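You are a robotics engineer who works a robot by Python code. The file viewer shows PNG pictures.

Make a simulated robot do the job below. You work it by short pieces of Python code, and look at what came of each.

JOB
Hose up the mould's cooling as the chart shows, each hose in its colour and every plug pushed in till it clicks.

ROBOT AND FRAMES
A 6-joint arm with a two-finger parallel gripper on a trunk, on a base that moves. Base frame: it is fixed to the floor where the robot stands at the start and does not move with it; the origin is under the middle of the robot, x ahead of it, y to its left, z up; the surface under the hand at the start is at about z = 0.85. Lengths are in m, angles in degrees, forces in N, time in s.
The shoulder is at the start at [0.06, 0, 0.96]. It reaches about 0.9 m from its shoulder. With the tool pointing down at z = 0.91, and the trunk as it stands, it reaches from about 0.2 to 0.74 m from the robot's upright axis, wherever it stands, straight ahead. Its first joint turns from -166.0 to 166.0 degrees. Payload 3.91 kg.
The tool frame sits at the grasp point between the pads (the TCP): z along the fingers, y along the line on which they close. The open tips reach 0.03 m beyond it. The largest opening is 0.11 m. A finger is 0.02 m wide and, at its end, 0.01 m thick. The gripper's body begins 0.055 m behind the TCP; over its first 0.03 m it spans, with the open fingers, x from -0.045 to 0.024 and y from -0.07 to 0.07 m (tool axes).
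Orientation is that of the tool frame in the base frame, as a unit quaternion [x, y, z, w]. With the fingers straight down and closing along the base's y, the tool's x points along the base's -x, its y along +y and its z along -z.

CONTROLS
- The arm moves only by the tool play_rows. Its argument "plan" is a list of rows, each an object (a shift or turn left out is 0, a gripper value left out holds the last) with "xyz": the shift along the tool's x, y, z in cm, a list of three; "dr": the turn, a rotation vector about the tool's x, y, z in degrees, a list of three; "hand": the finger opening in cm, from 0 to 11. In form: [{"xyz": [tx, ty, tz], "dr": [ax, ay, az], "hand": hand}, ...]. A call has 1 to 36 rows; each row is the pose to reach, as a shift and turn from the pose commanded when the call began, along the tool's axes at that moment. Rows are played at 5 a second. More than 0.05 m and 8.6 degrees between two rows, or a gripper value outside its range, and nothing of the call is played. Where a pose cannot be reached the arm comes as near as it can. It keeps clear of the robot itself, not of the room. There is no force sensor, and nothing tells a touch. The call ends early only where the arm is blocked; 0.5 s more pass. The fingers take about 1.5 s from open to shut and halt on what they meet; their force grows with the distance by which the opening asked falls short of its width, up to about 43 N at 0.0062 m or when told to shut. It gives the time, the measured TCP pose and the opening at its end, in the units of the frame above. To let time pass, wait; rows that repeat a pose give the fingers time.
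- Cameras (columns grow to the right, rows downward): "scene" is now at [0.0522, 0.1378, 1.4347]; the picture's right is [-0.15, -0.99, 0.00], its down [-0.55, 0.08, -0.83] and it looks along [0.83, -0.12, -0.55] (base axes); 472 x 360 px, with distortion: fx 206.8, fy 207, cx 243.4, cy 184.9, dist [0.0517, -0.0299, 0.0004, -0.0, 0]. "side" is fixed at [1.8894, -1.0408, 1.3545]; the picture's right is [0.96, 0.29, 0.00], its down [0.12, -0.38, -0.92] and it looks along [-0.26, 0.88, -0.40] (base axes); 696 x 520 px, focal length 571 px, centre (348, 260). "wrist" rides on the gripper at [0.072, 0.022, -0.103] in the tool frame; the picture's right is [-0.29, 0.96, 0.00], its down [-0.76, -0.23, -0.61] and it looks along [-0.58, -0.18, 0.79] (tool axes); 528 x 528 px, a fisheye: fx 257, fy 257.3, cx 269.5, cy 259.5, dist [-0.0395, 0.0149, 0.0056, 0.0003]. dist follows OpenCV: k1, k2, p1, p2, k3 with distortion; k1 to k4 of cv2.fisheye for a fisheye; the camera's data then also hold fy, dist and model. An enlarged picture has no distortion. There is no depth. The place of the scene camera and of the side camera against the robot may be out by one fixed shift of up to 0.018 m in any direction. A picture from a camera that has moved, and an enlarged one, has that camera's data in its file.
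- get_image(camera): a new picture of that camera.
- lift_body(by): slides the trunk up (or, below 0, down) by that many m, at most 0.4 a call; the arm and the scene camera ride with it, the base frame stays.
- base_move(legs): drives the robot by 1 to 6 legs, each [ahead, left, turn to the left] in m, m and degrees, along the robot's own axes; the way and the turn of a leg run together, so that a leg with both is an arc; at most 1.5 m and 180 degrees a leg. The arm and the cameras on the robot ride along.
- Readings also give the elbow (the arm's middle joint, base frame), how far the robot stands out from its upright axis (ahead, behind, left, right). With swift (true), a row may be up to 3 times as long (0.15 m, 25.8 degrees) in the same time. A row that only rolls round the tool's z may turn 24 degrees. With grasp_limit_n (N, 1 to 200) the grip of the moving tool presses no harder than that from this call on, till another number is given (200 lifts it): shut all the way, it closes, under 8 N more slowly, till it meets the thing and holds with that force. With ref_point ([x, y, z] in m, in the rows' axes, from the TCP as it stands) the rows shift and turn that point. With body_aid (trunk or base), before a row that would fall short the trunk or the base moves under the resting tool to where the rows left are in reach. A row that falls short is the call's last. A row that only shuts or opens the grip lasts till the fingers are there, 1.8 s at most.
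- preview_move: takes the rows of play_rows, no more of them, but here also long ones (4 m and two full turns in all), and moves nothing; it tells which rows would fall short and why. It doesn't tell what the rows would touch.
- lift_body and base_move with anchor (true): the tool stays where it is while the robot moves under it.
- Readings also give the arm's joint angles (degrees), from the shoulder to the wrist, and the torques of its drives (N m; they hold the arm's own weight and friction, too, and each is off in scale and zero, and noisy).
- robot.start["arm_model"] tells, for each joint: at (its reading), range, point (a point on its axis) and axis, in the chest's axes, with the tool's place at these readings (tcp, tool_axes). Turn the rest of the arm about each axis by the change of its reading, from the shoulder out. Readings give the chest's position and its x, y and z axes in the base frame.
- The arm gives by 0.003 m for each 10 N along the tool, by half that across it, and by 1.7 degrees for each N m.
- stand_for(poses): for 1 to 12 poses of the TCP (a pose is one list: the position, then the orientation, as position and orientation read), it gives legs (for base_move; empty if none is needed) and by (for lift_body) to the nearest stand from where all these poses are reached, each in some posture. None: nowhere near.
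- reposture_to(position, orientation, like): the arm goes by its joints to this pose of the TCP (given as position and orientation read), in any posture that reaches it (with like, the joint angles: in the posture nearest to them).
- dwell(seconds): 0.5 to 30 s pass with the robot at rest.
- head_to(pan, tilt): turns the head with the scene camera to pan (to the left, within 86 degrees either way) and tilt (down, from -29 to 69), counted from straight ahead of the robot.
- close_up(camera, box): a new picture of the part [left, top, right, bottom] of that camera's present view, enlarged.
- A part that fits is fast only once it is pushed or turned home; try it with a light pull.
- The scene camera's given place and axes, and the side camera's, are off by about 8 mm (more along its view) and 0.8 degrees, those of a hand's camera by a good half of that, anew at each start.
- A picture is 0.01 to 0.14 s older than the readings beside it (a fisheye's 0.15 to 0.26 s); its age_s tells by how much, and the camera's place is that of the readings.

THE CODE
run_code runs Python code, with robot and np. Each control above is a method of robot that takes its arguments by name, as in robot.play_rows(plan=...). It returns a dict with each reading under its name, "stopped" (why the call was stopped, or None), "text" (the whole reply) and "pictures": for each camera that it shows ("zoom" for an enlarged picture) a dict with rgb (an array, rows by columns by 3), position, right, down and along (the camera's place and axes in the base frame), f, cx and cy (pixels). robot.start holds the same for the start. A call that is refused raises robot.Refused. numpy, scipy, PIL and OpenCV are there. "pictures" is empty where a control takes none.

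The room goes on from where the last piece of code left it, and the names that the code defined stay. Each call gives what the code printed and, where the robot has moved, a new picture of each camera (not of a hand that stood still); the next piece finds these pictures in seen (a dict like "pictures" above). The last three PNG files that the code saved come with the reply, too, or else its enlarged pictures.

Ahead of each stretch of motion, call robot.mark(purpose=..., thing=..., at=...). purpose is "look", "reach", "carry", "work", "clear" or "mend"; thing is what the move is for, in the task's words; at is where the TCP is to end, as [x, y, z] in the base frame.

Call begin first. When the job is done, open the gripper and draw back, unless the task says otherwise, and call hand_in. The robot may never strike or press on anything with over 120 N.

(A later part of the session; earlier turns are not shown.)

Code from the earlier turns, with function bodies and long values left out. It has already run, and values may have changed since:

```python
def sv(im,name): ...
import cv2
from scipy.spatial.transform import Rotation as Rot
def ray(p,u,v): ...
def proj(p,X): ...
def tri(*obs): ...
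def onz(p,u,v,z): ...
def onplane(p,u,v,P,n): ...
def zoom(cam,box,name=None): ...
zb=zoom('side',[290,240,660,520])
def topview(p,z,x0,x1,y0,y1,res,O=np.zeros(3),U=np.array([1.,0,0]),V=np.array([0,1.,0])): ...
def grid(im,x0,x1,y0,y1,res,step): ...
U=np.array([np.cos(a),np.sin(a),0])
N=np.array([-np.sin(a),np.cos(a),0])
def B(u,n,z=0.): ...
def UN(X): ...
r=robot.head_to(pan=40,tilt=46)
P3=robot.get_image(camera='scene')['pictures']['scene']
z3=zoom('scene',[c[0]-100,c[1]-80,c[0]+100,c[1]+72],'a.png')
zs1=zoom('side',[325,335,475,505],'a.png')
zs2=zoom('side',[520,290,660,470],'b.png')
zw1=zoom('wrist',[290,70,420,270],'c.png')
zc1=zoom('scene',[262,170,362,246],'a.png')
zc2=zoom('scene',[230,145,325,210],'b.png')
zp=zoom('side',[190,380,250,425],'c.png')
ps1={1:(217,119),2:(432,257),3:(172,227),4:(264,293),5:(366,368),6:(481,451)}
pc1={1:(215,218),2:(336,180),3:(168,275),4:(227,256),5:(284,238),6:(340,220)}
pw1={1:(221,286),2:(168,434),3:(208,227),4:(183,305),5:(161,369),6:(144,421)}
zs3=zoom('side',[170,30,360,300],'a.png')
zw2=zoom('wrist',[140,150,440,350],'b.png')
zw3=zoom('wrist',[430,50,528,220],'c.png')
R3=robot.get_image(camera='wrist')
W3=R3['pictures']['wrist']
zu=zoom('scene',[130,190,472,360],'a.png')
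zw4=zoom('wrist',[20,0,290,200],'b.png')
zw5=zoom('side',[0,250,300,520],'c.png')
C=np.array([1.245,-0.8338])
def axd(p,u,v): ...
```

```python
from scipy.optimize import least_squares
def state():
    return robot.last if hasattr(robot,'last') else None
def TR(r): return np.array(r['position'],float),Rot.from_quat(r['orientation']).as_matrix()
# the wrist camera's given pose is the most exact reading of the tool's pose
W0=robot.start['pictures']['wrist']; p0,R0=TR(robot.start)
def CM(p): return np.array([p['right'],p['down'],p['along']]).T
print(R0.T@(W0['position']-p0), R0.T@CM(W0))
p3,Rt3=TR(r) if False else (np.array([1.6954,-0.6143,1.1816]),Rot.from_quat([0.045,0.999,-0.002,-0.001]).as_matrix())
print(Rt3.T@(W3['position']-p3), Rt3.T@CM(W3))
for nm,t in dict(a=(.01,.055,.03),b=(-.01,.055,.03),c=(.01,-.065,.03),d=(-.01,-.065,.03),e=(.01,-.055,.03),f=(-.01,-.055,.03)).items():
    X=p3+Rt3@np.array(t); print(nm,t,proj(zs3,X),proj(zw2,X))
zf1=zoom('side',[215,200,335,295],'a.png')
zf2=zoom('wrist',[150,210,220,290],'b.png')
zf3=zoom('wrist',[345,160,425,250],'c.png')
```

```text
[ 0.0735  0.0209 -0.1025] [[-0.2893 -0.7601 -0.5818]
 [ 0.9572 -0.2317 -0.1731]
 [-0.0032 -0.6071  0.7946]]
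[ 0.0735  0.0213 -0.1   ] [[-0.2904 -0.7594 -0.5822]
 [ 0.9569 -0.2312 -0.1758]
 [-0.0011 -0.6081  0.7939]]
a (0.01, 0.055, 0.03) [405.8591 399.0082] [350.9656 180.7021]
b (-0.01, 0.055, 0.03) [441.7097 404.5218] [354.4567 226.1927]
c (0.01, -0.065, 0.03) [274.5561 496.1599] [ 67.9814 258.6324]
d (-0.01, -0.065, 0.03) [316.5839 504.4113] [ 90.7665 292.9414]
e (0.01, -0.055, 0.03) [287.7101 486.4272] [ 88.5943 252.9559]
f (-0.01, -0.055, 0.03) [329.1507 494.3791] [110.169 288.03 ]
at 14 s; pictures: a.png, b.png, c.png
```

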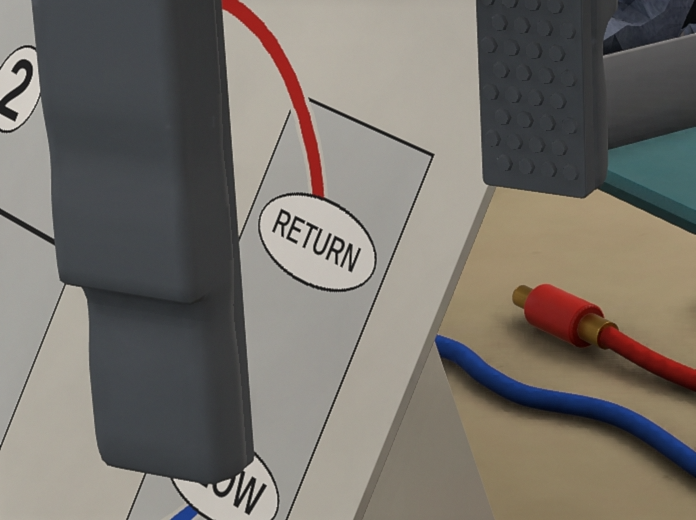

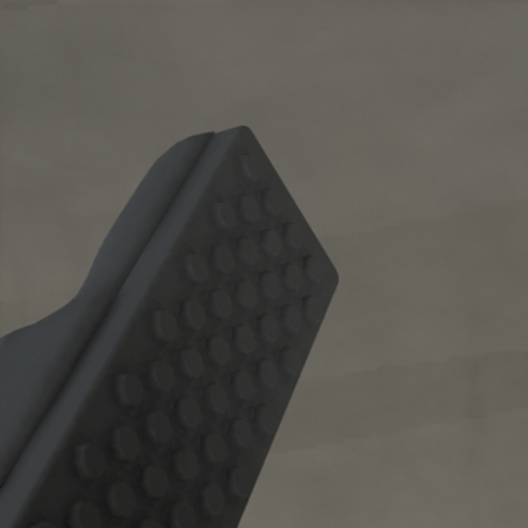

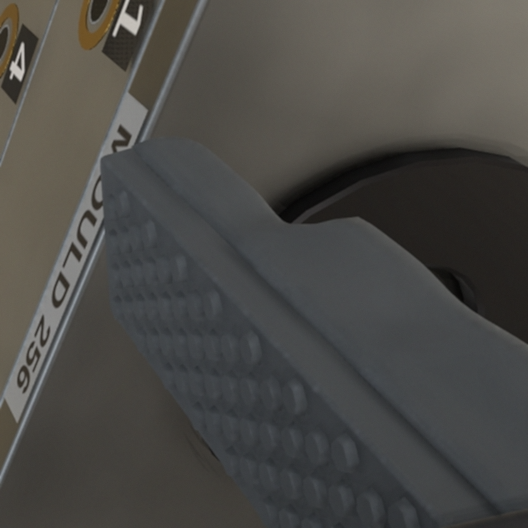

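```python
from scipy import ndimage as ndi
def blob(p,u,v,rad=14):
    g=p['rgb'].astype(float).mean(2); u0,v0=int(round(u)),int(round(v))
    y0,x0=max(v0-rad,0),max(u0-rad,0)
    s=ndi.gaussian_filter(g,0.7)[y0:v0+rad+1,x0:u0+rad+1]
    c=s[v0-y0-1:v0-y0+2,u0-x0-1:u0-x0+2].min(); th=(c+np.percentile(s,70))/2
    lab,_=ndi.label(s<th); l=lab[v0-y0,u0-x0]
    if l==0: return (u,v)
    yy,xx=np.nonzero(lab==l); return (xx.mean()+x0,yy.mean()+y0)
NOM_t=np.array([0.0725,0.0216,-0.1026])
def orth(M):
    u,s,vt=np.linalg.svd(M); return u@vt
NOM_R=orth(R0.T@CM(W0)+Rt3.T@CM(W3))
def toolpose(w):
    R=orth(CM(w))@NOM_R.T; return w['position']-R@NOM_t,R
STANDS={'s3':W3}
OBS=[]  # (cam,stand,pic,uv,name,sigma px)
def ob(cam,stand,p,name,uv,s=1.0): OBS.append((cam,stand,{k:v for k,v in p.items() if k!='rgb'},np.array(uv,float),name,s))
for k in ps1:
    ob('side','s3',zs1,'p%d'%k,blob(zs1,*ps1[k]),0.5); ob('scene','s3',zc1,'p%d'%k,blob(zc1,*pc1[k],7),0.6); ob('wrist','s3',zw1,'p%d'%k,pw1[k],1.0)
for nm,uv in dict(tFL=(45,128),tFR=(398,329),tBR=(557,208),tBL=(204,62),bFL=(105,128),bFR=(368,269),bBR=(480,196),bBL=(218,80)).items(): ob('side','s3',zb,nm,uv,1.5)
for nm,uv in dict(tFR=(137,364),tBR=(382,186),bFR=(88,274),bBR=(262,159),mFL=(275,66),mFR=(425,132),mBR=(487,92),mBL=(340,34)).items(): ob('side','s3',zs2,nm,uv,2)
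for nm,uv in dict(tFL=(122,205),tFR=(453,110),tBL=(34,58),bFL=(154,164),bFR=(394,95),bBL=(87,63)).items(): ob('scene','s3',zc1,nm,uv,1.5)
for nm,uv in dict(mFL=(357,100),mFR=(428,88),mBR=(402,53),mBL=(330,66),RET=blob(zc2,382,127,7)).items(): ob('scene','s3',zc2,nm,uv,1.5)
for nm,uv in dict(tFL=(333,112),bFL=(346,213)).items(): ob('wrist','s3',zw1,nm,uv,1.5)
for nm,uv in dict(tFL=(120,344),tBL=(294,383),bFL=(127,403),bBL=(241,427),chBR=(100,144),chFt=(279,208)).items(): ob('wrist','s3',zw3,nm,uv,1.2)
ob('side','s3',zw5,'chBR',(471,246),1.5); ob('scene','s3',z3,'chBR',(167,332),1.5)
ob('side','s3',zs2,'RET',(337,171),4); ob('side','s3',zs2,'FLO',(317,303),4)
TP={'fa':(.01,.055,.03),'fb':(-.01,.055,.03),'fe':(.01,-.055,.03),'ff':(-.01,-.055,.03)}
ob('wrist','s3',zf2,'fe',(246,124),3); ob('wrist','s3',zf2,'ff',(341,280),3); ob('wrist','s3',zf3,'fa',(101,156),3); ob('wrist','s3',zf3,'fb',(112,314),5)
ob('side','s3',zf1,'fa',(483,184),3); ob('side','s3',zf1,'fb',(584,198),3); ob('side','s3',zf1,'ff',(254,464),4)
PAR=dict(wr=(np.zeros(3),np.radians(.4)),wt=(np.zeros(3),.004),sr=(np.zeros(3),np.radians(.7)),st=(np.zeros(3),.007),cr=(np.zeros(3),np.radians(.7)),ct=(np.zeros(3),.007),sh=(np.zeros(3),.01),
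  M=(np.array([1.789,0.545,0.03]),1),px=(np.array([-.053,.053,-.08,-.027,.027,.08]),.01),pz=(np.array([.975,.91]),1),top=(np.array([-.14,.14,-.012,.16,1.02]),1),
  bolt=(np.array([-.11,.11,.02,.13,1.025]),1),Mn=(np.array([1.865,.8,0.03,.035,.05,1.01,.975,.91]),1),chBR=(np.array([1.5,.51,.853]),np.array([1,1,.01])),chFt=(np.array([1.5,.71,.853]),np.array([1,1,.01])),fw=(np.array([.0095,.03]),.0007))
def mframe(M):
    ex=np.cos(M[2])*U+np.sin(M[2])*N; ey=np.cross([0,0,1.],ex); return B(M[0],M[1]),ex,ey
EZ=np.array([0,0,1.])
def truetool(V,stand):
    t,R=toolpose(STANDS[stand]); e=V['w_'+stand]
    return t+e[:3],Rot.from_rotvec(e[3:]).as_matrix()@R
def point(V,nm,stand=None):
    o,ex,ey=mframe(V['M'])
    if nm[0]=='p' and nm[1].isdigit():
        k=int(nm[1]); return o+V['px'][k-1]*ex+EZ*V['pz'][0 if k<3 else 1]
    if nm[0] in 'tb' and nm[1:] in('FL','FR','BL','BR'):
        a=V['top' if nm[0]=='t' else 'bolt']; return o+ex*a[0 if nm[2]=='L' else 1]+ey*a[2 if nm[1]=='F' else 3]+EZ*a[4]
    a=V['Mn']; o,ex,ey=mframe(a)
    if nm[0]=='m' and nm[1:] in('FL','FR','BL','BR'): return o+ex*a[3]*(-1 if nm[2]=='L' else 1)+ey*a[4]*(nm[1]=='B')+EZ*a[5]
    if nm=='RET': return o+EZ*a[6]
    if nm=='FLO': return o+EZ*a[7]
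    if nm in TP:
        t,R=truetool(V,stand); q=np.array(TP[nm]); q[0]=np.sign(q[0])*V['fw'][0]; q[2]=V['fw'][1]
        q[1]=np.sign(q[1])*GW.get(stand,0.11)/2
        return t+R@q
    if nm.startswith('T_'):
        t,R=truetool(V,stand); return t+R@V[nm]
    return B(*V[nm])
GW={}
def corr(V,cam,stand,p):
    q=dict(p); R=orth(CM(p)); t=np.array(p['position'],float)
    k={'wrist':'w','side':'s','scene':'c'}[cam]
    t=t+R@V[k+'t']; R=R@Rot.from_rotvec(V[k+'r']).as_matrix()
    if cam!='wrist': t=t+V['sh']
    if cam=='scene' and 'c_'+str(stand) in V:
        e=V['c_'+stand]; t=t+e[:3]; R=Rot.from_rotvec(e[3:]).as_matrix()@R
    if cam=='wrist' and 'w_'+str(stand) in V:
        e=V['w_'+stand]; t0,_=toolpose(STANDS[stand]); dR=Rot.from_rotvec(e[3:]).as_matrix(); t=t0+e[:3]+dR@(t-t0); R=dR@R
    q.update(position=t,right=R[:,0],down=R[:,1],along=R[:,2]); return q
V={}
def solve(verbose=True,thr=2.5):
    global V,COV,IDX
    for s in STANDS:
        PAR.setdefault('w_'+s,(np.zeros(6),np.r_[[.0007]*3,[np.radians(.08)]*3]))
    for o in OBS:
        if o[0]=='scene': PAR.setdefault('c_'+o[1],(np.zeros(6),np.r_[[.0007]*3,[np.radians(.08)]*3]))
    keys=list(PAR); IDX={}; i=0
    for k in keys: IDX[k]=slice(i,i+len(PAR[k][0])); i+=len(PAR[k][0])
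    x0=np.concatenate([V.get(k,PAR[k][0]) for k in keys]); mu=np.concatenate([PAR[k][0] for k in keys]); sg=np.concatenate([np.ones(len(PAR[k][0]))*PAR[k][1] for k in keys])
    def f(x):
        W={k:x[IDX[k]] for k in keys}; res=[]; cache={}
        for cam,st,p,uv,nm,s in OBS:
            key=(cam,st)
            if key not in cache: cache[key]=corr(W,cam,st,p)
            c=cache[key]; q=dict(p); q.update(position=c['position'],right=c['right'],down=c['down'],along=c['along'])
            res.append((proj(q,point(W,nm,st))-uv)/s)
        return np.r_[np.concatenate(res),(x-mu)/sg]
    r=least_squares(f,x0,x_scale=0.002,loss='soft_l1',f_scale=2.0,max_nfev=25)
    V={k:r.x[IDX[k]] for k in keys}; COV=np.linalg.inv(r.jac.T@r.jac)
    res=r.fun[:2*len(OBS)].reshape(-1,2)
    print('rms',np.sqrt((res**2).mean()))
    for o,e in zip(OBS,res):
        if np.abs(e).max()>thr: print('  ',o[0],o[1],o[4],e*o[5])
    if verbose:
        for k in keys:
            if k[:2] not in('w_','c_'): print(k,V[k],'+-',np.sqrt(np.diag(COV))[IDX[k]])
solve()
```

```text
rms 0.6723751959820028
   wrist s3 p6 [-0.607   2.6089]
wr [ 0.0035 -0.0001  0.0024] +- [0.0039 0.0038 0.0025]
wt [-0.0009  0.0054  0.006 ] +- [0.0007 0.0007 0.0007]
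sr [ 0.0045 -0.0063  0.0053] +- [0.0028 0.0037 0.0028]
st [-0.006  -0.0058  0.006 ] +- [0.0054 0.0056 0.0057]
cr [-0.006  -0.0044  0.0094] +- [0.0044 0.0055 0.0038]
ct [0.0073 0.0032 0.0137] +- [0.0058 0.0052 0.0065]
sh [ 0.0006  0.0072 -0.0175] +- [0.0053 0.0055 0.0061]
M [1.7747 0.5412 0.0388] +- [0.0042 0.0013 0.0039]
px [-0.0519  0.0521 -0.0781 -0.026   0.0259  0.0779] +- [0.0041 0.0041 0.0041 0.0041 0.0041 0.0041]
pz [0.9668 0.9027] +- [0.002  0.0025]
top [-0.1333  0.1343  0.0008  0.149   1.0178] +- [0.0042 0.0042 0.0006 0.0014 0.0018]
bolt [-0.0999  0.0999  0.0238  0.1273  1.0218] +- [0.0042 0.0042 0.0006 0.0012 0.0017]
Mn [ 1.8484  0.7697 -0.0205  0.0335  0.0479  1.0019  0.9665  0.9007] +- [0.0016 0.0031 0.0118 0.0004 0.0011 0.0023 0.0028 0.0037]
chBR [1.4956 0.5149 0.85  ] +- [0.0029 0.0018 0.0036]
chFt [1.494  0.7044 0.853 ] +- [0.005  0.0071 0.01  ]
fw [0.0098 0.0299] +- [0.0002 0.0007]
at 14 s; pictures: none, as the robot has not moved
```

```python
AM=robot.start['arm_model']; JI=[0,1,3,4,5,6]
A_at=np.array(AM['at'])[JI]; A_pt=np.array(AM['point'])[JI]; A_ax=np.array(AM['axis'])[JI]; A_ax/=np.linalg.norm(A_ax,axis=1)[:,None]; A_rg=np.array(AM['range'])[JI]
A_tcp=np.array(AM['tcp']); A_R=orth(np.array(AM['tool_axes']).T)
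print(A_R, R0)
def rv(a,t):
    K=np.array([[0,-a[2],a[1]],[a[2],0,-a[0]],[-a[1],a[0],0]]); return np.eye(3)+np.sin(t)*K+(1-np.cos(t))*K@K
def fk(q,ch):
    R=ch[1].copy(); t=ch[0].copy(); P=[];AX=[]
    for i in range(6):
        p=R@A_pt[i]+t; a=R@A_ax[i]; P.append(p); AX.append(a)
        Ri=rv(a,np.radians(q[i]-A_at[i])); R=Ri@R; t=Ri@(t-p)+p
    return R@A_tcp+t,R@A_R,np.array(P),np.array(AX)
def chest(u,n,hd,z):  # hd: heading relative to the bench normal, degrees to the left
    return (B(u,n,z),rv(EZ,np.radians(56.2+hd)))
def ik(t,R,ch,q0,it=60):
    q=np.array(q0,float)
    for k in range(it):
        p,Rc,P,AX=fk(q,ch); e=np.r_[t-p,0.3*Rot.from_matrix(R@Rc.T).as_rotvec()]
        if np.linalg.norm(e)<1e-5: break
        J=np.r_[np.cross(AX,p-P).T,0.3*AX.T]
        dq=J.T@np.linalg.solve(J@J.T+1e-5*np.eye(6),e); m=np.abs(dq).max()
        if m>0.3: dq*=0.3/m
        q+=np.degrees(dq); q[2]=max(q[2],0.0)
    return q,np.linalg.norm(e)
def lim(q): return min((q-A_rg[:,0]).min(),(A_rg[:,1]-q).min())
def grip(axis,theta,roll=0.):
    # tool axes for a plug pointing along axis; the fingers lean forward (theta from the axis), the camera is on the hose side.
    # roll>0 swings the hand to the right, as seen looking along the plug
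    a=np.array(axis,float); a/=np.linalg.norm(a); right=np.cross(a,EZ); right/=np.linalg.norm(right); up=np.cross(right,a)
    up=np.cos(np.radians(roll))*up+np.sin(np.radians(roll))*right; th=np.radians(theta)
    z=a*np.cos(th)-up*np.sin(th); x=-a*np.sin(th)-up*np.cos(th)
    return np.array([x,np.cross(z,x),z]).T
def C_(cam,st,p): return corr(V,cam,st,p)
# hand outline from the side picture
t3,Rt=truetool(V,'s3'); c=C_('side','s3',zs3)
for nm,uv,P,n in [('cam top',(243,38),(0,.022,0),(0,1,0)),('cam left',(188,57),(0,.022,0),(0,1,0)),('cam bottom',(222,117),(0,.022,0),(0,1,0)),('cam r',(263,92),(0,.022,0),(0,1,0)),
   ('flange L',(268,65),(0,0,0),(0,1,0)),('flange R',(451,68),(0,0,0),(0,1,0)),('box R top',(480,157),(-.045,0,0),(1,0,0)),('box R bot',(478,240),(-.045,0,0),(1,0,0)),('box L bot',(440,248),(-.045,0,0),(1,0,0)),
   ('main corner top',(345,160),(-.028,0,0),(1,0,0)),('main corner bot',(345,222),(-.028,0,0),(1,0,0)),('rack housing corner',(350,283),(-.024,0,0),(1,0,0)),('rack housing top',(350,232),(-.024,0,0),(1,0,0)),('fing base',(314,322),(-.012,0,0),(1,0,0)),('step',(316,433),(-.011,0,0),(1,0,0))]:
    X=onplane(c,*uv,t3+Rt@np.array(P),Rt@np.array(n,float)); print(nm,Rt.T@(X-t3))
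zq1=zoom('wrist',[290,0,335,45],'a.png'); zq2=zoom('scene',[235,170,285,208],'b.png'); zq3=zoom('scene',[245,255,290,289],'c.png')
```

```text
[[-0.9962  0.0876  0.0005]
 [ 0.0876  0.9962  0.0009]
 [-0.0005  0.0009 -1.    ]] [[-0.9961  0.0879 -0.0002]
 [ 0.0879  0.9961 -0.004 ]
 [-0.0002 -0.004  -1.    ]]
cam top [ 0.0674  0.022  -0.1339]
cam left [ 0.0968  0.022  -0.1257]
cam bottom [ 0.0822  0.022  -0.101 ]
cam r [ 0.0597  0.022  -0.1123]
flange L [ 0.0413  0.     -0.1253]
flange R [-0.0397  0.     -0.1262]
box R top [-0.045   0.014  -0.0917]
box R bot [-0.045   0.0108 -0.0592]
box L bot [-0.045  -0.0249 -0.0636]
main corner top [-0.028  -0.062  -0.1006]
main corner bot [-0.028  -0.0645 -0.0799]
rack housing corner [-0.024  -0.0569 -0.056 ]
rack housing top [-0.024  -0.0547 -0.0741]
fing base [-0.012  -0.0639 -0.042 ]
step [-0.011  -0.0668  0.001 ]
at 14 s; pictures: a.png, b.png, c.png
```

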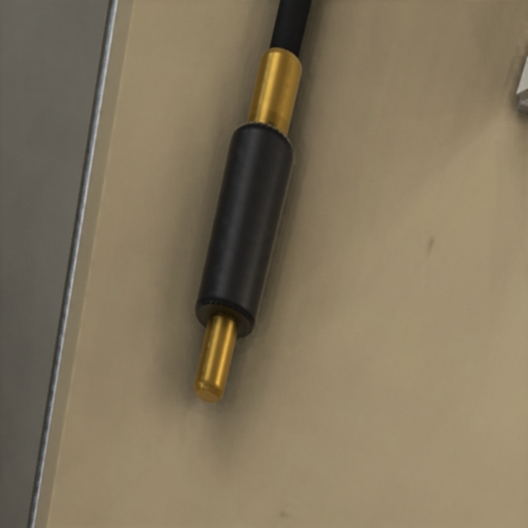

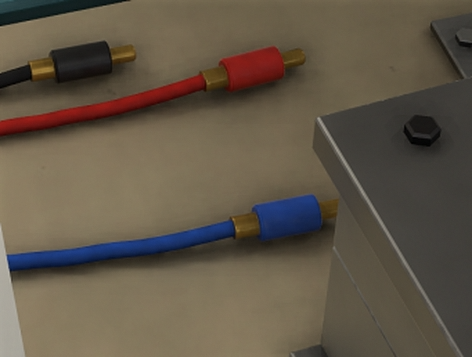

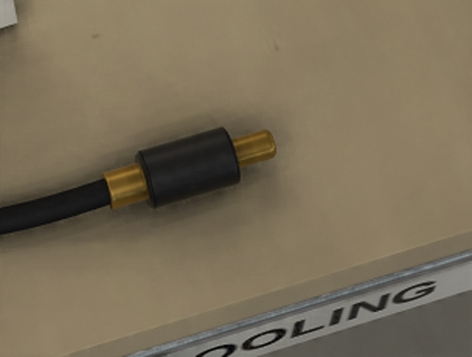

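```python
PAR['Atip']=(np.array([1.56,.455,.858]),1); PAR['Afer']=(np.array([1.50,.455,.858]),1)
ob('side','s3',zp,'Atip',(404,405),2); ob('wrist','s3',zq1,'Atip',(208,394),2); ob('scene','s3',zq3,'Atip',(273,142),2)
ob('side','s3',zp,'Afer',(183,168),5); ob('wrist','s3',zq1,'Afer',(284,60),4); ob('scene','s3',zq3,'Afer',(108,190),2)
solve()
zt=V['Atip'][2]
c=C_('scene','s3',zq3)
pts=[onz(c,*uv,zt) for uv in [(273,142),(235,152),(143,180),(108,190)]]
print([round(np.linalg.norm(p-pts[0]),4) for p in pts])
print('dia',[np.linalg.norm(pts[1]-c['position'])*np.linalg.norm(ray(c,*a)[1]-ray(c,*b)[1]) for a,b in [((181,138),(197,196)),((252,133),(259,162)),((122,169),(130,205)),((50,190),(57,222))]])
c=C_('scene','s3',zq2)
for nm,l in dict(blue=[(319,212),(256,221),(232,227),(10,262)],red=[(302,55),(281,63),(225,74),(204,80)],black=[(134,53),(109,58),(54,66),(31,69)]).items(): print(nm,[UN(onz(c,*uv,zt)) for uv in l])
c=C_('wrist','s3',zw3)
for nm,l in dict(red=[(241,470),(256,452),(271,434)],black=[(310,413),(333,390),(357,365)],blue=[(245,369),(335,255)]).items(): print(nm,[UN(onz(c,*uv,zt)) for uv in l])
ext=(0.95,2.25,0.3,1.1)
sv(grid(topview(C_('scene','s3',P3),zt,*ext,0.0013,U=U,V=N),*ext,0.0013,0.1),'a.png')
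ext=(1.6,2.1,0.5,0.95)
sv(grid(topview(C_('side','s3',zs2),zt-0.004,*ext,0.0007,U=U,V=N),*ext,0.0007,0.05),'b.png')
ext=(0.95,1.75,0.6,1.05)
sv(grid(topview(C_('wrist','s3',zw3),zt,*ext,0.001,U=U,V=N),*ext,0.001,0.05),'c.png')
```

```text
rms 0.666149981344924
   side s3 tBR [-0.6321  3.7937]
wr [ 0.0015 -0.0004  0.0018] +- [0.0035 0.0038 0.0025]
wt [-0.0008  0.0051  0.006 ] +- [0.0007 0.0007 0.0007]
sr [ 0.0055 -0.0044  0.0059] +- [0.0028 0.0035 0.0028]
st [-0.0068 -0.0056  0.0059] +- [0.0055 0.0056 0.0057]
cr [-0.005  -0.0013  0.012 ] +- [0.0043 0.0049 0.0035]
ct [0.0068 0.0027 0.0148] +- [0.0057 0.0052 0.0065]
sh [-0.      0.0079 -0.0182] +- [0.0053 0.0055 0.0061]
M [1.7748 0.541  0.0366] +- [0.0042 0.0013 0.0037]
px [-0.0518  0.052  -0.0779 -0.026   0.0259  0.0778] +- [0.0041 0.0041 0.0041 0.0041 0.0041 0.0041]
pz [0.9673 0.9034] +- [0.0019 0.0024]
top [-0.1331  0.1341  0.0006  0.1485  1.0183] +- [0.0042 0.0042 0.0006 0.0014 0.0018]
bolt [-0.0998  0.0997  0.0236  0.127   1.0222] +- [0.0042 0.0042 0.0006 0.0012 0.0017]
Mn [ 1.849   0.7683 -0.0235  0.0334  0.0478  1.0027  0.9675  0.9019] +- [0.0016 0.003  0.0117 0.0004 0.0011 0.0022 0.0027 0.0036]
chBR [1.497  0.5147 0.8513] +- [0.0027 0.0017 0.0035]
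chFt [1.4948 0.7038 0.853 ] +- [0.0049 0.0071 0.01  ]
fw [0.0097 0.0299] +- [0.0002 0.0007]
Atip [1.563  0.4485 0.859 ] +- [0.0019 0.0012 0.0028]
Afer [1.5074 0.4492 0.8597] +- [0.0023 0.0014 0.0029]
[np.float64(0.0), np.float64(0.0128), np.float64(0.0439), np.float64(0.0555)]
dia [np.float64(0.017698080655849605), np.float64(0.008781789233262307), np.float64(0.01082265520668108), np.float64(0.009593291121661318)]
blue [array([1.6829, 0.7669, 0.859 ]), array([1.6521, 0.7705, 0.859 ]), array([1.6398, 0.7703, 0.859 ]), array([1.5328, 0.7808, 0.859 ])]
red [array([1.715, 0.871, 0.859]), array([1.7024, 0.8687, 0.859 ]), array([1.6721, 0.8697, 0.859 ]), array([1.6603, 0.8688, 0.859 ])]
black [array([1.6323, 0.8985, 0.859 ]), array([1.6187, 0.8988, 0.859 ]), array([1.5898, 0.9017, 0.859 ]), array([1.5779, 0.9031, 0.859 ])]
red [array([1.7105, 0.8684, 0.859 ]), array([1.6848, 0.8685, 0.859 ]), array([1.661 , 0.8685, 0.859 ])]
black [array([1.6294, 0.8967, 0.859 ]), array([1.6028, 0.9004, 0.859 ]), array([1.5765, 0.9028, 0.859 ])]
blue [array([1.6075, 0.7719, 0.859 ]), array([1.5106, 0.7835, 0.859 ])]
at 14 s; pictures: a.png, b.png, c.png
```

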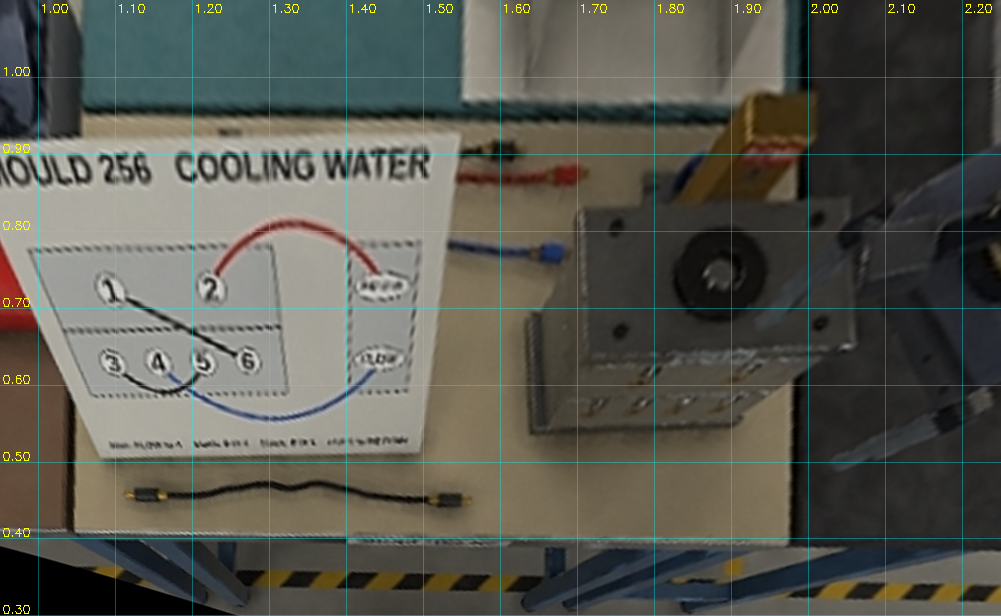

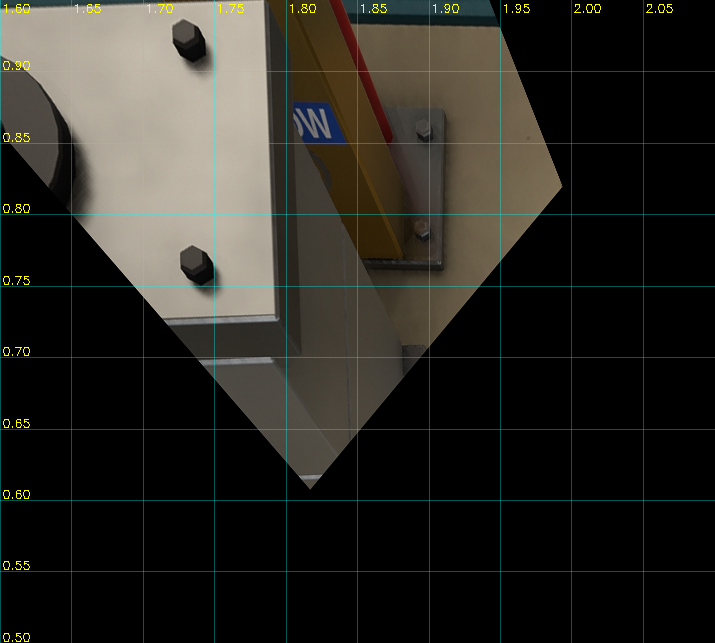

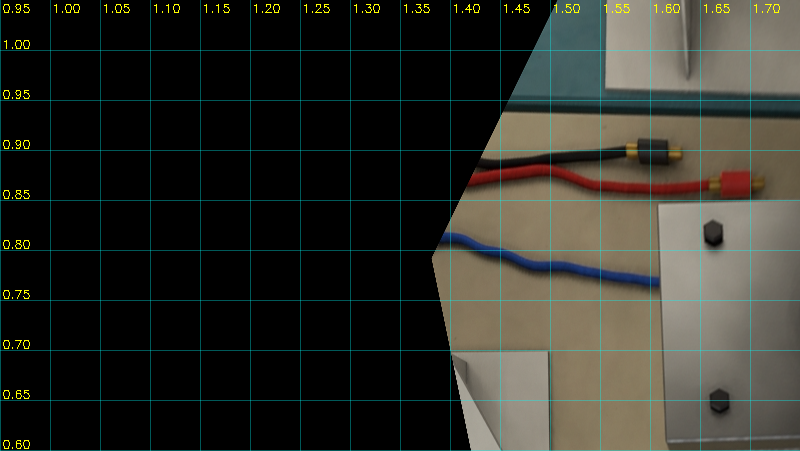

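```python
def boxpts(lo,hi,n=4):
    g=np.stack(np.meshgrid(*[np.linspace(l,h,n) for l,h in zip(lo,hi)]),-1).reshape(-1,3)
    return g[((g==np.array(lo))|(g==np.array(hi))).any(1)]
def handpts(w):
    P=[boxpts((-.024,-.066,-.075),(.024,.066,-.055),7),boxpts((-.028,-.065,-.105),(.028,.065,-.078),7),boxpts((-.045,-.026,-.095),(-.02,.026,-.058)),boxpts((.055,-.002,-.136),(.095,.042,-.098))]
    for s in(1,-1):
        a,b=sorted((s*w/2,s*(w/2+.01))); P.append(boxpts((-.01,a,0.0),(.01,b,.03),3))
        a,b=sorted((s*w/2,s*(w/2+.016))); P.append(boxpts((-.012,a,-.055),(.012,b,0.0),4))
    return np.concatenate(P)
def mkbox(o,ex,ey,lo,hi,ez=EZ):
    R=np.array([ex,ey,ez]).T; lo=np.array(lo);hi=np.array(hi); return (o+R@(lo+hi)/2,R,(hi-lo)/2)
def env():
    E={}; o,ex,ey=mframe(V['M'])
    E['mould']=mkbox(o,ex,ey,(-.12,0,.85),(.12,.149,1.0)); E['mtop']=mkbox(o,ex,ey,(-.134,0,.997),(.134,.149,1.019)); E['mbase']=mkbox(o,ex,ey,(-.134,-.003,.85),(.134,.152,.868)); E['ring']=mkbox(o,ex,ey,(-.11,.015,1.0),(.11,.135,1.029))
    o,ex,ey=mframe(V['Mn']); E['manif']=mkbox(o,ex,ey,(-.034,0,.85),(.034,.048,1.003)); E['pipes']=mkbox(o,ex,ey,(-.034,.04,.85),(.034,.09,.985)); E['mnbase']=mkbox(o,ex,ey,(-.06,-.006,.85),(.06,.105,.861))
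    E['table']=mkbox(B(0,0),U,N,(0,.395,.7),(3,1.6,.85))
    t=np.radians(28); E['chart']=mkbox(B(1.29,.515,.85),U,N*np.cos(t)-EZ*np.sin(t),(-.21,-.003,0),(.21,.006,.315),N*np.sin(t)+EZ*np.cos(t))
    E['chart2']=mkbox(B(1.29,.515,.85),U,N,(-.16,.06,0),(.16,.19,.12))
    E['teal']=mkbox(B(0,0),U,N,(1.55,.985,.85),(1.98,1.2,1.14))
    return E
def sdf(bx,P):
    q=np.abs((P-bx[0])@bx[1])-bx[2]; return np.linalg.norm(np.maximum(q,0),axis=1)+np.minimum(q.max(1),0)
def clear(t,R,w,q=None,ch=None,skip=()):
    P=t+handpts(w)@R.T; rad=np.zeros(len(P)); nm=['hand']*len(P)
    S=[(t-R[:,2]*s,.042,'flange') for s in(.125,.15,.175)]
    if q is not None:
        _,_,J,AX=fk(q,ch); S+=[(J[4]+AX[4]*s,.052,'wrist') for s in(-.015,.015)]+[(J[3]+(J[4]-J[3])*s,.048,'fore') for s in np.linspace(0,1,8)]+[(J[2],.075,'elbow')]+[(J[1]+(J[2]-J[1])*s,.065,'upper') for s in np.linspace(0,1,8)]
    P=np.r_[P,[s[0] for s in S]]; rad=np.r_[rad,[s[1] for s in S]]; nm+=[s[2] for s in S]
    out=[]
    for k,bx in env().items():
        if k in skip: continue
        d=sdf(bx,P)-rad; i=d.argmin(); out.append((round(float(d[i]),4),k,nm[i]))
    return sorted(out)[:3]
def gp(c,axis,theta,roll=0.,depth=0.0075):
    # TCP for a grasp at plug point c, with the lowest finger corner 'depth' past the plug's axis
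    R=grip(axis,theta,roll); th=np.radians(theta); d=(depth-0.01*abs(np.cos(th)))/np.sin(th)
    return c-R[:,2]*(0.03-d),R
def dirv(a): return np.cos(np.radians(a))*U+np.sin(np.radians(a))*N
def iks(t,R,ch):
    out=[]
    d=ch[1].T@(t-R[:,2]*.205-ch[0])-A_pt[0]; j1=-np.degrees(np.arctan2(d[1],d[0]))
    for j4,j5,j6 in[(0,70,0),(60,70,-90),(-60,70,90),(0,70,120),(0,70,-120),(60,70,90),(-60,70,-90),(0,-40,0),(0,20,0)]:
        q,e=ik(t,R,ch,[j1,30,70,j4,j5,j6])
        q=(q+180)%360-180
        if e<1e-3 and lim(q)>0 and not any(np.abs(q-o).max()<1 for o in out): out.append(q)
    return out
o,ex,ey=mframe(V['M']); o2,ex2,ey2=mframe(V['Mn'])
K={'blueR':gp(B(1.6675,.7687,.859),dirv(-4.5),88,-4),'FLOW':gp(point(V,'FLO')-ey2*.015,ey2,88,69),'blueL':gp(B(1.53,.78,.859),dirv(180),55),
 'p4':gp(point(V,'p4')-ey*.015,ey,58),'AR':gp(B(1.535,.449,.859),dirv(0),58),'p5':gp(point(V,'p5')-ey*.015,ey,58),'AL':gp(B(1.46,.46,.859),dirv(180),58),'p3':gp(point(V,'p3')-ey*.015,ey,58),
 'BR':gp(B(1.604,.90,.859),dirv(-5),85),'BR58':gp(B(1.604,.90,.859),dirv(-5),58),'p1':gp(point(V,'p1')-ey*.015,ey,85),'p6':gp(point(V,'p6')-ey*.015,ey,58),'redR':gp(B(1.687,.869,.859),dirv(0),85),'RET':gp(point(V,'RET')-ey2*.015,ey2,85),'p2':gp(point(V,'p2')-ey*.015,ey,75)}
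for st in [(1.75,.15,0,1.139),(1.72,.17,0,1.139),(1.6,0.0,-15,1.139)]:
    ch=chest(*st); print(st)
    for k,(t,R) in K.items():
        s=iks(t,R,ch); print('  ',k,[np.round(q).astype(int).tolist() for q in s[:2]],clear(t,R,.03,s[0],ch,skip=('table',)) if s else '')
```

```text
(1.75, 0.15, 0, 1.139)
   blueR [[-9, 68, 57, -1, 59, 104]] [(0.0201, 'mould', 'hand'), (0.0248, 'mtop', 'hand'), (0.0392, 'ring', 'hand')]
   FLOW [[30, 85, 41, 57, 98, -44], [30, 85, 41, -123, -98, 136]] [(0.0038, 'manif', 'hand'), (0.0151, 'mnbase', 'hand'), (0.0293, 'mtop', 'hand')]
   blueL [[-9, 71, 58, 44, 54, -109], [-9, 71, 58, -136, -54, 71]] [(0.0358, 'mould', 'hand'), (0.036, 'mtop', 'fore'), (0.0365, 'ring', 'fore')]
   p4 [[1, 40, 138, -3, -30, 0]] [(0.0051, 'mould', 'hand'), (0.0221, 'mtop', 'hand'), (0.0338, 'mbase', 'hand')]
   AR [[-55, 56, 96, -21, 57, 161], [-55, 56, 96, 159, -57, -19]] [(0.0281, 'chart', 'hand'), (0.0609, 'chart2', 'hand'), (0.1128, 'mbase', 'hand')]
   p5 [[16, 40, 136, -20, -29, 2]] [(0.0051, 'mould', 'hand'), (0.0221, 'mtop', 'hand'), (0.0338, 'mbase', 'hand')]
   AL [[-34, 51, 118, 105, 27, -159], [-34, 51, 118, -75, -27, 21]] [(0.0246, 'chart', 'hand'), (0.0446, 'mtop', 'wrist'), (0.0593, 'chart2', 'hand')]
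   p3 [[-14, 40, 137, 13, -29, -1]] [(0.0051, 'mould', 'hand'), (0.0221, 'mtop', 'hand'), (0.0338, 'mbase', 'hand')]
   BR [] 
   BR58 [] 
   p1 [[-5, 24, 120, -1, 31, 4]] [(0.0045, 'mould', 'hand'), (0.0067, 'mtop', 'hand'), (0.0217, 'ring', 'hand')]
   p6 [[29, 40, 133, 142, 26, -172], [29, 40, 133, -38, -26, 8]] [(0.0051, 'mould', 'hand'), (0.0221, 'mtop', 'hand'), (0.0338, 'mbase', 'hand')]
   redR [[-7, 82, 27, -5, 72, 99]] [(0.05, 'teal', 'hand'), (0.0694, 'ring', 'fore'), (0.0748, 'mtop', 'fore')]
   RET [[11, 50, 71, 1, 54, -10]] [(0.0045, 'manif', 'hand'), (0.0366, 'mtop', 'hand'), (0.0438, 'mould', 'hand')]
   p2 [[17, 23, 124, 14, 20, -32]] [(0.004, 'mould', 'hand'), (0.0102, 'mtop', 'hand'), (0.0255, 'ring', 'hand')]
(1.72, 0.17, 0, 1.139)
   blueR [[-6, 65, 64, -2, 55, 102]] [(0.0201, 'mould', 'hand'), (0.0248, 'mtop', 'hand'), (0.0392, 'ring', 'hand')]
   FLOW [[34, 84, 42, 55, 100, -46], [34, 84, 42, -125, -100, 135]] [(0.0038, 'manif', 'hand'), (0.0151, 'mnbase', 'hand'), (0.0293, 'mtop', 'hand')]
   blueL [[-6, 69, 64, 45, 53, -114], [-6, 69, 64, -134, -53, 66]] [(0.0358, 'mould', 'hand'), (0.0383, 'mtop', 'wrist'), (0.0407, 'ring', 'fore')]
   p4 [[11, 40, 141, -12, -33, -1]] [(0.0051, 'mould', 'hand'), (0.0221, 'mtop', 'hand'), (0.0338, 'mbase', 'hand')]
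   AR [[-55, 54, 103, -23, 52, 163], [-55, 54, 103, 157, -52, -16]] [(0.0281, 'chart', 'hand'), (0.0609, 'chart2', 'hand'), (0.1128, 'mbase', 'hand')]
   p5 [[26, 40, 138, -30, -30, 2]] [(0.0051, 'mould', 'hand'), (0.0221, 'mtop', 'hand'), (0.0338, 'mbase', 'hand')]
   AL [[-31, 51, 123, 112, 29, -169], [-31, 51, 123, -68, -29, 11]] [(0.0246, 'chart', 'hand'), (0.0422, 'mtop', 'wrist'), (0.0593, 'chart2', 'hand')]
   p3 [[-6, 41, 142, 4, -34, 0]] [(0.0051, 'mould', 'hand'), (0.0221, 'mtop', 'hand'), (0.0338, 'mbase', 'hand')]
   BR [[-11, 88, 14, -5, 80, 107]] [(0.0164, 'teal', 'hand'), (0.06, 'ring', 'fore'), (0.0629, 'mtop', 'fore')]
   BR58 [] 
   p1 [[1, 22, 123, 0, 30, -3]] [(0.0045, 'mould', 'hand'), (0.0067, 'mtop', 'hand'), (0.0217, 'ring', 'hand')]
   p6 [[38, 40, 133, 131, 27, -170], [38, 40, 133, -49, -27, 10]] [(0.0051, 'mould', 'hand'), (0.0221, 'mtop', 'hand'), (0.0338, 'mbase', 'hand')]
   redR [[-5, 77, 37, -5, 66, 97]] [(0.05, 'teal', 'hand'), (0.0853, 'ring', 'fore'), (0.0888, 'mtop', 'fore')]
   RET [[14, 49, 74, 1, 52, -14]] [(0.0045, 'manif', 'hand'), (0.0366, 'mtop', 'hand'), (0.0438, 'mould', 'hand')]
   p2 [[24, 22, 126, 19, 20, -44], [24, 22, 126, -161, -20, 136]] [(0.004, 'mould', 'hand'), (0.0102, 'mtop', 'hand'), (0.0255, 'ring', 'hand')]
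(1.6, 0.0, -15, 1.139)
   blueR [] 
   FLOW [] 
   blueL [] 
   p4 [[7, 46, 106, 100, 13, -121], [7, 46, 106, -80, -13, 59]] [(0.0051, 'mould', 'hand'), (0.0221, 'mtop', 'hand'), (0.0338, 'mbase', 'hand')]
   AR [[-43, 58, 91, -36, 53, 145], [-43, 58, 91, 144, -53, -35]] [(0.0281, 'chart', 'hand'), (0.0609, 'chart2', 'hand'), (0.1128, 'mbase', 'hand')]
   p5 [[14, 48, 102, 82, 16, -108], [14, 48, 102, -98, -16, 72]] [(0.0051, 'mould', 'hand'), (0.0221, 'mtop', 'hand'), (0.0338, 'mbase', 'hand')]
   AL [[-20, 55, 98, 57, 39, -135], [-20, 55, 98, -122, -39, 45]] [(0.0246, 'chart', 'hand'), (0.0507, 'mtop', 'wrist'), (0.0593, 'chart2', 'hand')]
   p3 [[-1, 45, 110, 124, 10, -138], [-1, 45, 110, -56, -10, 42]] [(0.0051, 'mould', 'hand'), (0.0221, 'mtop', 'hand'), (0.0338, 'mbase', 'hand')]
   BR [] 
   BR58 [] 
   p1 [[-1, 42, 88, 2, 46, -17]] [(0.0045, 'mould', 'hand'), (0.0067, 'mtop', 'hand'), (0.0217, 'ring', 'hand')]
   p6 [[20, 50, 96, 69, 20, -100], [20, 50, 96, -111, -20, 80]] [(0.0051, 'mould', 'hand'), (0.0221, 'mtop', 'hand'), (0.0338, 'mbase', 'hand')]
   redR [] 
   RET [] 
   p2 [[12, 43, 87, 12, 38, -38]] [(0.004, 'mould', 'hand'), (0.0102, 'mtop', 'hand'), (0.0255, 'ring', 'hand')]
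at 14 s; pictures: none, as the robot has not moved
```

```python
from scipy.spatial.transform import Slerp
LAST={}
def rec(r):
    LAST.update({k:v for k,v in r.items() if k not in('pictures','text')}); 
    if r.get('stopped'): print('STOPPED',r['stopped'])
    return r
def base_to(u,n,hd,anchor=False):
    x,y,h=LAST['robot x, y, heading']; d=(B(u,n)-np.array([x,y,0])); th=np.radians(56.2+hd-h)
    d=rv(EZ,-np.radians(h)-th/2)@d/np.sinc(th/2/np.pi)
    kw=dict(anchor=True) if anchor else {}
    r=rec(robot.base_move(legs=[[float(d[0]),float(d[1]),float(np.degrees(th))]],**kw))
    x,y,h=LAST['robot x, y, heading']; print('base',UN(np.array([x,y,0]))[:2],h-56.2); return r
LAST['robot x, y, heading']=[1.245,-0.8338,-0.1]
robot.mark(purpose='reach',thing='blue hose plug',at=[float(x) for x in K['blueR'][0]])
r=base_to(1.72,0.145,-12); print(r['text'])
r=rec(robot.head_to(pan=2,tilt=52))
```

```text
base [1.7295 0.1421] -12.400000000000006
time_s: 16.9
position: [1.682, -0.3688, 1.1786]
orientation: [-0.331, 0.944, -0.001, 0.001]
grip_width: 0.1102
joint angles: [-29.7, 24.5, 0.0, 77.1, 0.0, 78.4, 34.7]
joint torques: [1.03, -11.5, -0.02, -6.65, -0.03, 0.05, -0.07]
elbow: [1.5889, -0.6761, 1.4829]
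trunk travel left (down, up): [-0.579, 0.011]
robot x, y, heading: [1.5162, -0.844, 43.8]
stands out: [0.501, 0.296, 0.296, 0.296]
chest position: [1.5114, -0.8381, 1.1391]
chest axes: [[0.7229, 0.691, -0.0003], [-0.691, 0.7229, -0.001], [-0.0005, 0.001, 1.0]]
head pan, tilt: [39.9, 45.9]
at 18 s; pictures: scene, wrist, side
```

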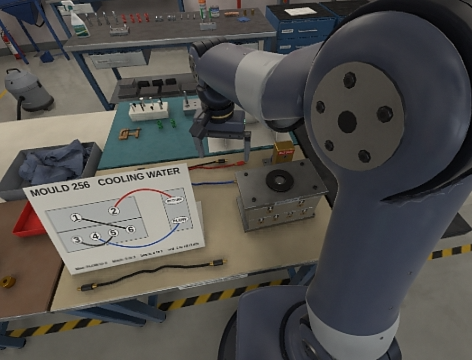

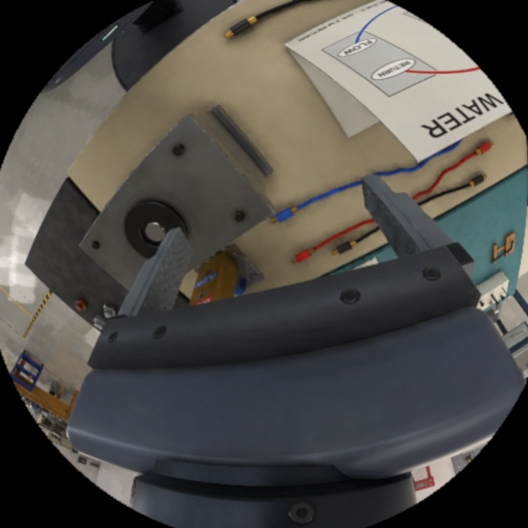

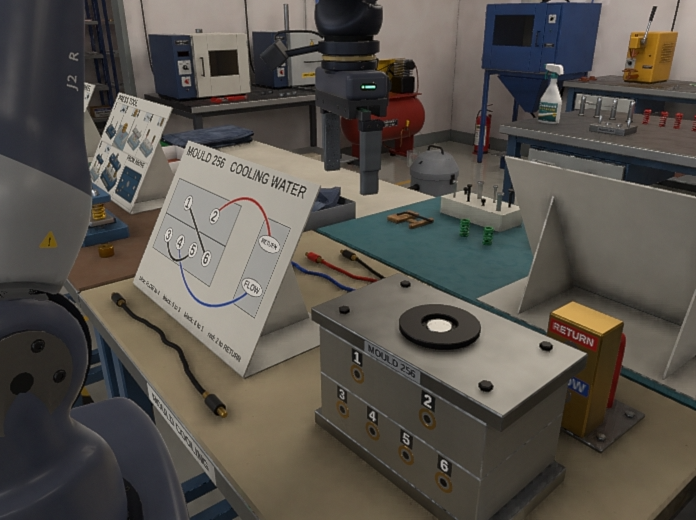

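```python
def snap(name):
    w=robot.get_image(camera='wrist')['pictures']['wrist']; STANDS[name]=w; GW[name]=LAST.get('grip_width',0.11)+0.0
    t,R=toolpose(w); print(name,'tool from cam',t,'reading',LAST['position'],'dR',np.degrees(Rot.from_matrix(R@Rot.from_quat(LAST['orientation']).as_matrix().T).as_rotvec()))
    return w
def mark_pts(z,cam,st,names,out):
    im=z['rgb'].copy(); c=corr(V,cam,st,z)
    for nm in names:
        X=point(V,nm,st) if isinstance(nm,str) else nm
        u,v=proj(c,X)
        if 0<=u<im.shape[1] and 0<=v<im.shape[0]:
            cv2.drawMarker(im,(int(round(u)),int(round(v))),(0,255,0),cv2.MARKER_CROSS,7,1)
            if isinstance(nm,str): print(nm,round(u,1),round(v,1))
    sv(im,out)
W4=snap('s4'); PAR['w_s4']=(np.zeros(6),np.r_[[.0007]*3,[np.radians(.08)]*3]); V['w_s4']=np.zeros(6)
ALL=['tFL','tFR','tBL','tBR','bFL','bFR','bBL','bBR','mFL','mFR','mBL','mBR','RET','FLO','chBR','chFt','Atip','Afer','p1','p2','p3','p4','p5','p6','fa','fb','fe','ff']
y1=zoom('wrist',[160,95,310,245]); mark_pts(y1,'wrist','s4',ALL,'a.png')
y2=zoom('wrist',[180,185,320,325]); mark_pts(y2,'wrist','s4',ALL,'b.png')
y3=zoom('side',[300,125,410,207]); mark_pts(y3,'side','s4',ALL,'c.png')
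```

```text
s4 tool from cam [ 1.6822 -0.368   1.1792] reading [1.6837, -0.3685, 1.1792] dR [-0.0707 -0.0524  0.1745]
tFL 121.3 95.8
tBL 397.6 438.6
bFL 106.3 231.4
bBL 302.9 448.2
p1 28.7 227.7
p3 118.2 163.4
p4 50.1 234.0
fe 136.4 475.7
tBL 353.4 114.1
bBL 229.4 126.7
mFL 127.7 443.3
mFR 20.8 496.0
mBL 194.4 500.8
RET 89.7 415.2
FLO 116.2 329.0
fe 11.4 162.7
ff 66.4 254.0
fa 174.3 290.8
fb 261.8 281.5
fe 381.5 429.6
ff 479.3 417.6
at 18 s; pictures: a.png, b.png, c.png
```

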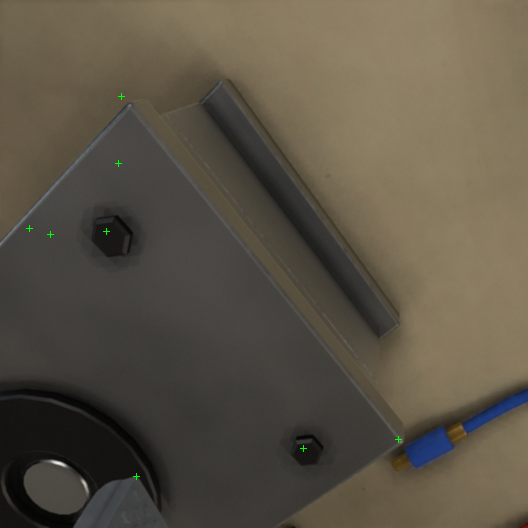

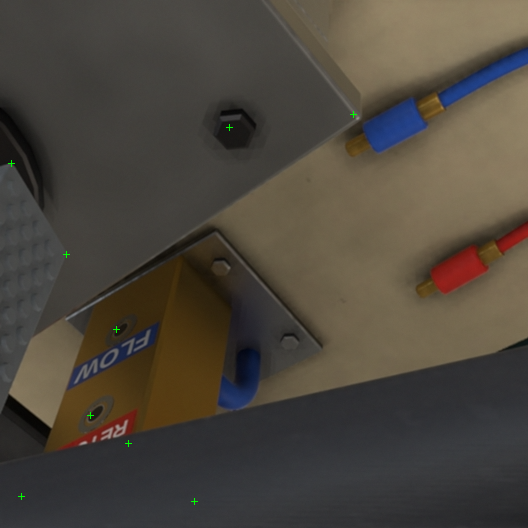

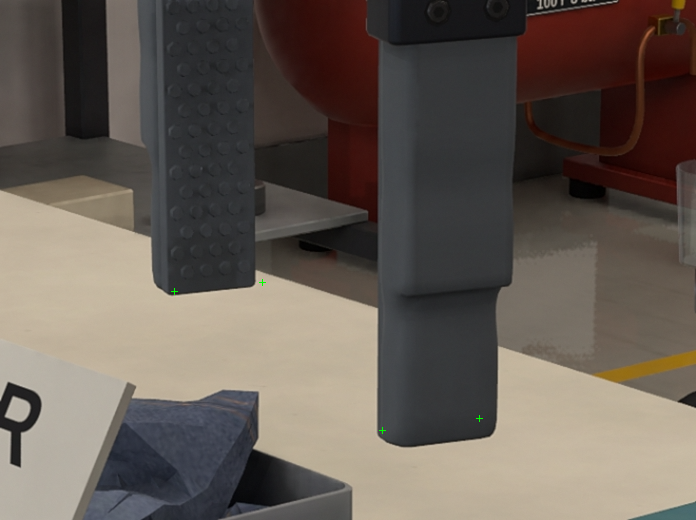

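```python
y4=zoom('wrist',[190,255,240,305],'a.png')
y5=zoom('wrist',[265,190,315,240],'b.png')
y6=zoom('scene',[205,135,325,230],'c.png')
print(blob(y1,108,235,20),blob(y1,306,450,20))
```

```text
(np.float64(111.0030518819939), np.float64(235.93387589013224)) (np.float64(307.35483870967744), np.float64(449.9120234604106))
at 18 s; pictures: a.png, b.png, c.png
```

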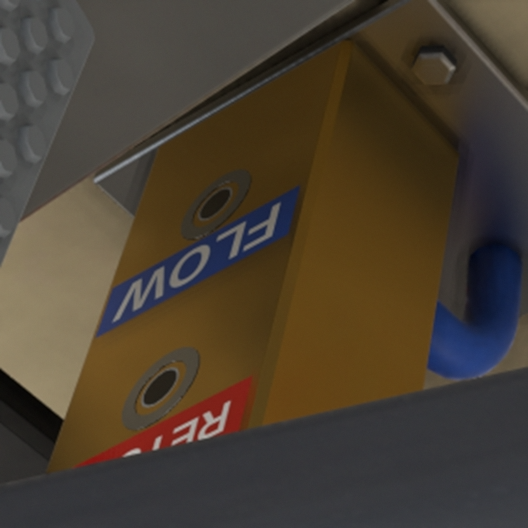

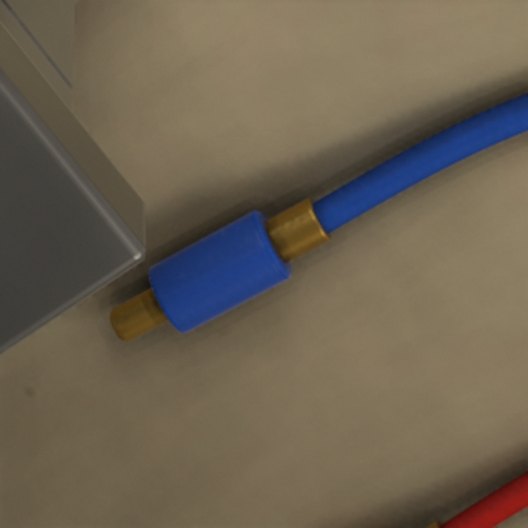

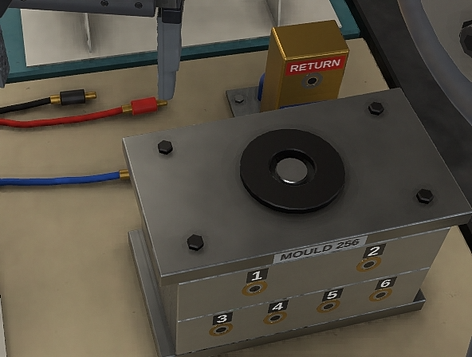

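```python
for nm,uv in dict(tFL=(130,104),bFL=(108,235),bBL=(306,451)).items(): ob('wrist','s4',y1,nm,uv,1.5)
ob('wrist','s4',y5,'tBL',(141,256),3)
ob('wrist','s4',y4,'FLO',(215,204),1.5); ob('wrist','s4',y4,'RET',(160,388),1.5)
ob('side','s4',y3,'fa',(168,295),2); ob('side','s4',y3,'fb',(256,287),2); ob('side','s4',y3,'fe',(378,437),3)
for k,uv in {1:(255,288),2:(369,264),3:(222,329),4:(276,317),5:(329,306),6:(383,295)}.items(): ob('scene','s4',y6,'p%d'%k,blob(y6,*uv,6),0.7)
for nm,uv in dict(tFL=(161,275),tBL=(124,139),tBR=(402,89),bFL=(195,240),bFR=(425,194),bBL=(165,146),bBR=(376,107),RET=blob(y6,312,81,6),mFL=(284,59),mFR=(348,50),mBL=(271,28),mBR=(335,21)).items(): ob('scene','s4',y6,nm,uv,1.3)
solve()
c=C_('wrist','s4',y5)
pts=[onz(c,*uv,.8595) for uv in [(118,324),(164,299),(275,243),(320,218)]]
print([UN(p) for p in pts],[np.linalg.norm(p-pts[0]) for p in pts]); d=UN(pts[0]-pts[3]); print(np.degrees(np.arctan2(d[1],d[0])))
c=C_('wrist','s4',W4)
sv(grid(topview(c,.856,0.95,1.8,.6,1.0,0.001,U=U,V=N),0.95,1.8,.6,1.0,0.001,0.05),'a.png')
```

```text
rms 0.6628916861177331
   side s3 tBR [-0.7287  4.2878]
wr [ 0.001  -0.0019  0.0024] +- [0.0024 0.0028 0.0021]
wt [-0.0005  0.005   0.0056] +- [0.0005 0.0006 0.0007]
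sr [ 0.0053 -0.0032  0.0068] +- [0.002  0.0024 0.0021]
st [-0.0062 -0.0047  0.0067] +- [0.0049 0.0053 0.0052]
cr [-0.0068 -0.0018  0.0134] +- [0.0033 0.0035 0.0027]
ct [0.0059 0.0015 0.0161] +- [0.0051 0.0047 0.0058]
sh [-0.0005  0.007  -0.0163] +- [0.0049 0.0049 0.0055]
M [1.7747 0.5417 0.0348] +- [0.0042 0.0008 0.0026]
px [-0.0519  0.0522 -0.0781 -0.026   0.0259  0.0779] +- [0.0041 0.0041 0.0041 0.0041 0.0041 0.0041]
pz [0.9672 0.9031] +- [0.0012 0.0014]
top [-0.1334  0.1343  0.0014  0.1491  1.0178] +- [0.0041 0.0042 0.0005 0.0008 0.0012]
bolt [-0.0998  0.1001  0.0234  0.1269  1.0226] +- [0.0041 0.0041 0.0005 0.0007 0.0011]
Mn [ 1.849   0.77   -0.0269  0.0337  0.0477  1.0022  0.9653  0.9008] +- [0.0011 0.0015 0.0099 0.0004 0.0009 0.0014 0.0017 0.002 ]
chBR [1.4963 0.5158 0.851 ] +- [0.0016 0.0014 0.0025]
chFt [1.4947 0.705  0.853 ] +- [0.0046 0.007  0.01  ]
fw [0.0097 0.0299] +- [0.0001 0.0007]
Atip [1.5624 0.4493 0.8588] +- [0.001  0.001  0.0016]
Afer [1.5067 0.4501 0.8594] +- [0.0012 0.0011 0.0018]
[array([1.6938, 0.7668, 0.8595]), array([1.6809, 0.7675, 0.8595]), array([1.6513, 0.7699, 0.8595]), array([1.6393, 0.7703, 0.8595])] [np.float64(0.0), np.float64(0.012899950515908712), np.float64(0.04260057350064056), np.float64(0.05458486902895973)]
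-3.69547795995503
at 18 s; pictures: a.png
```

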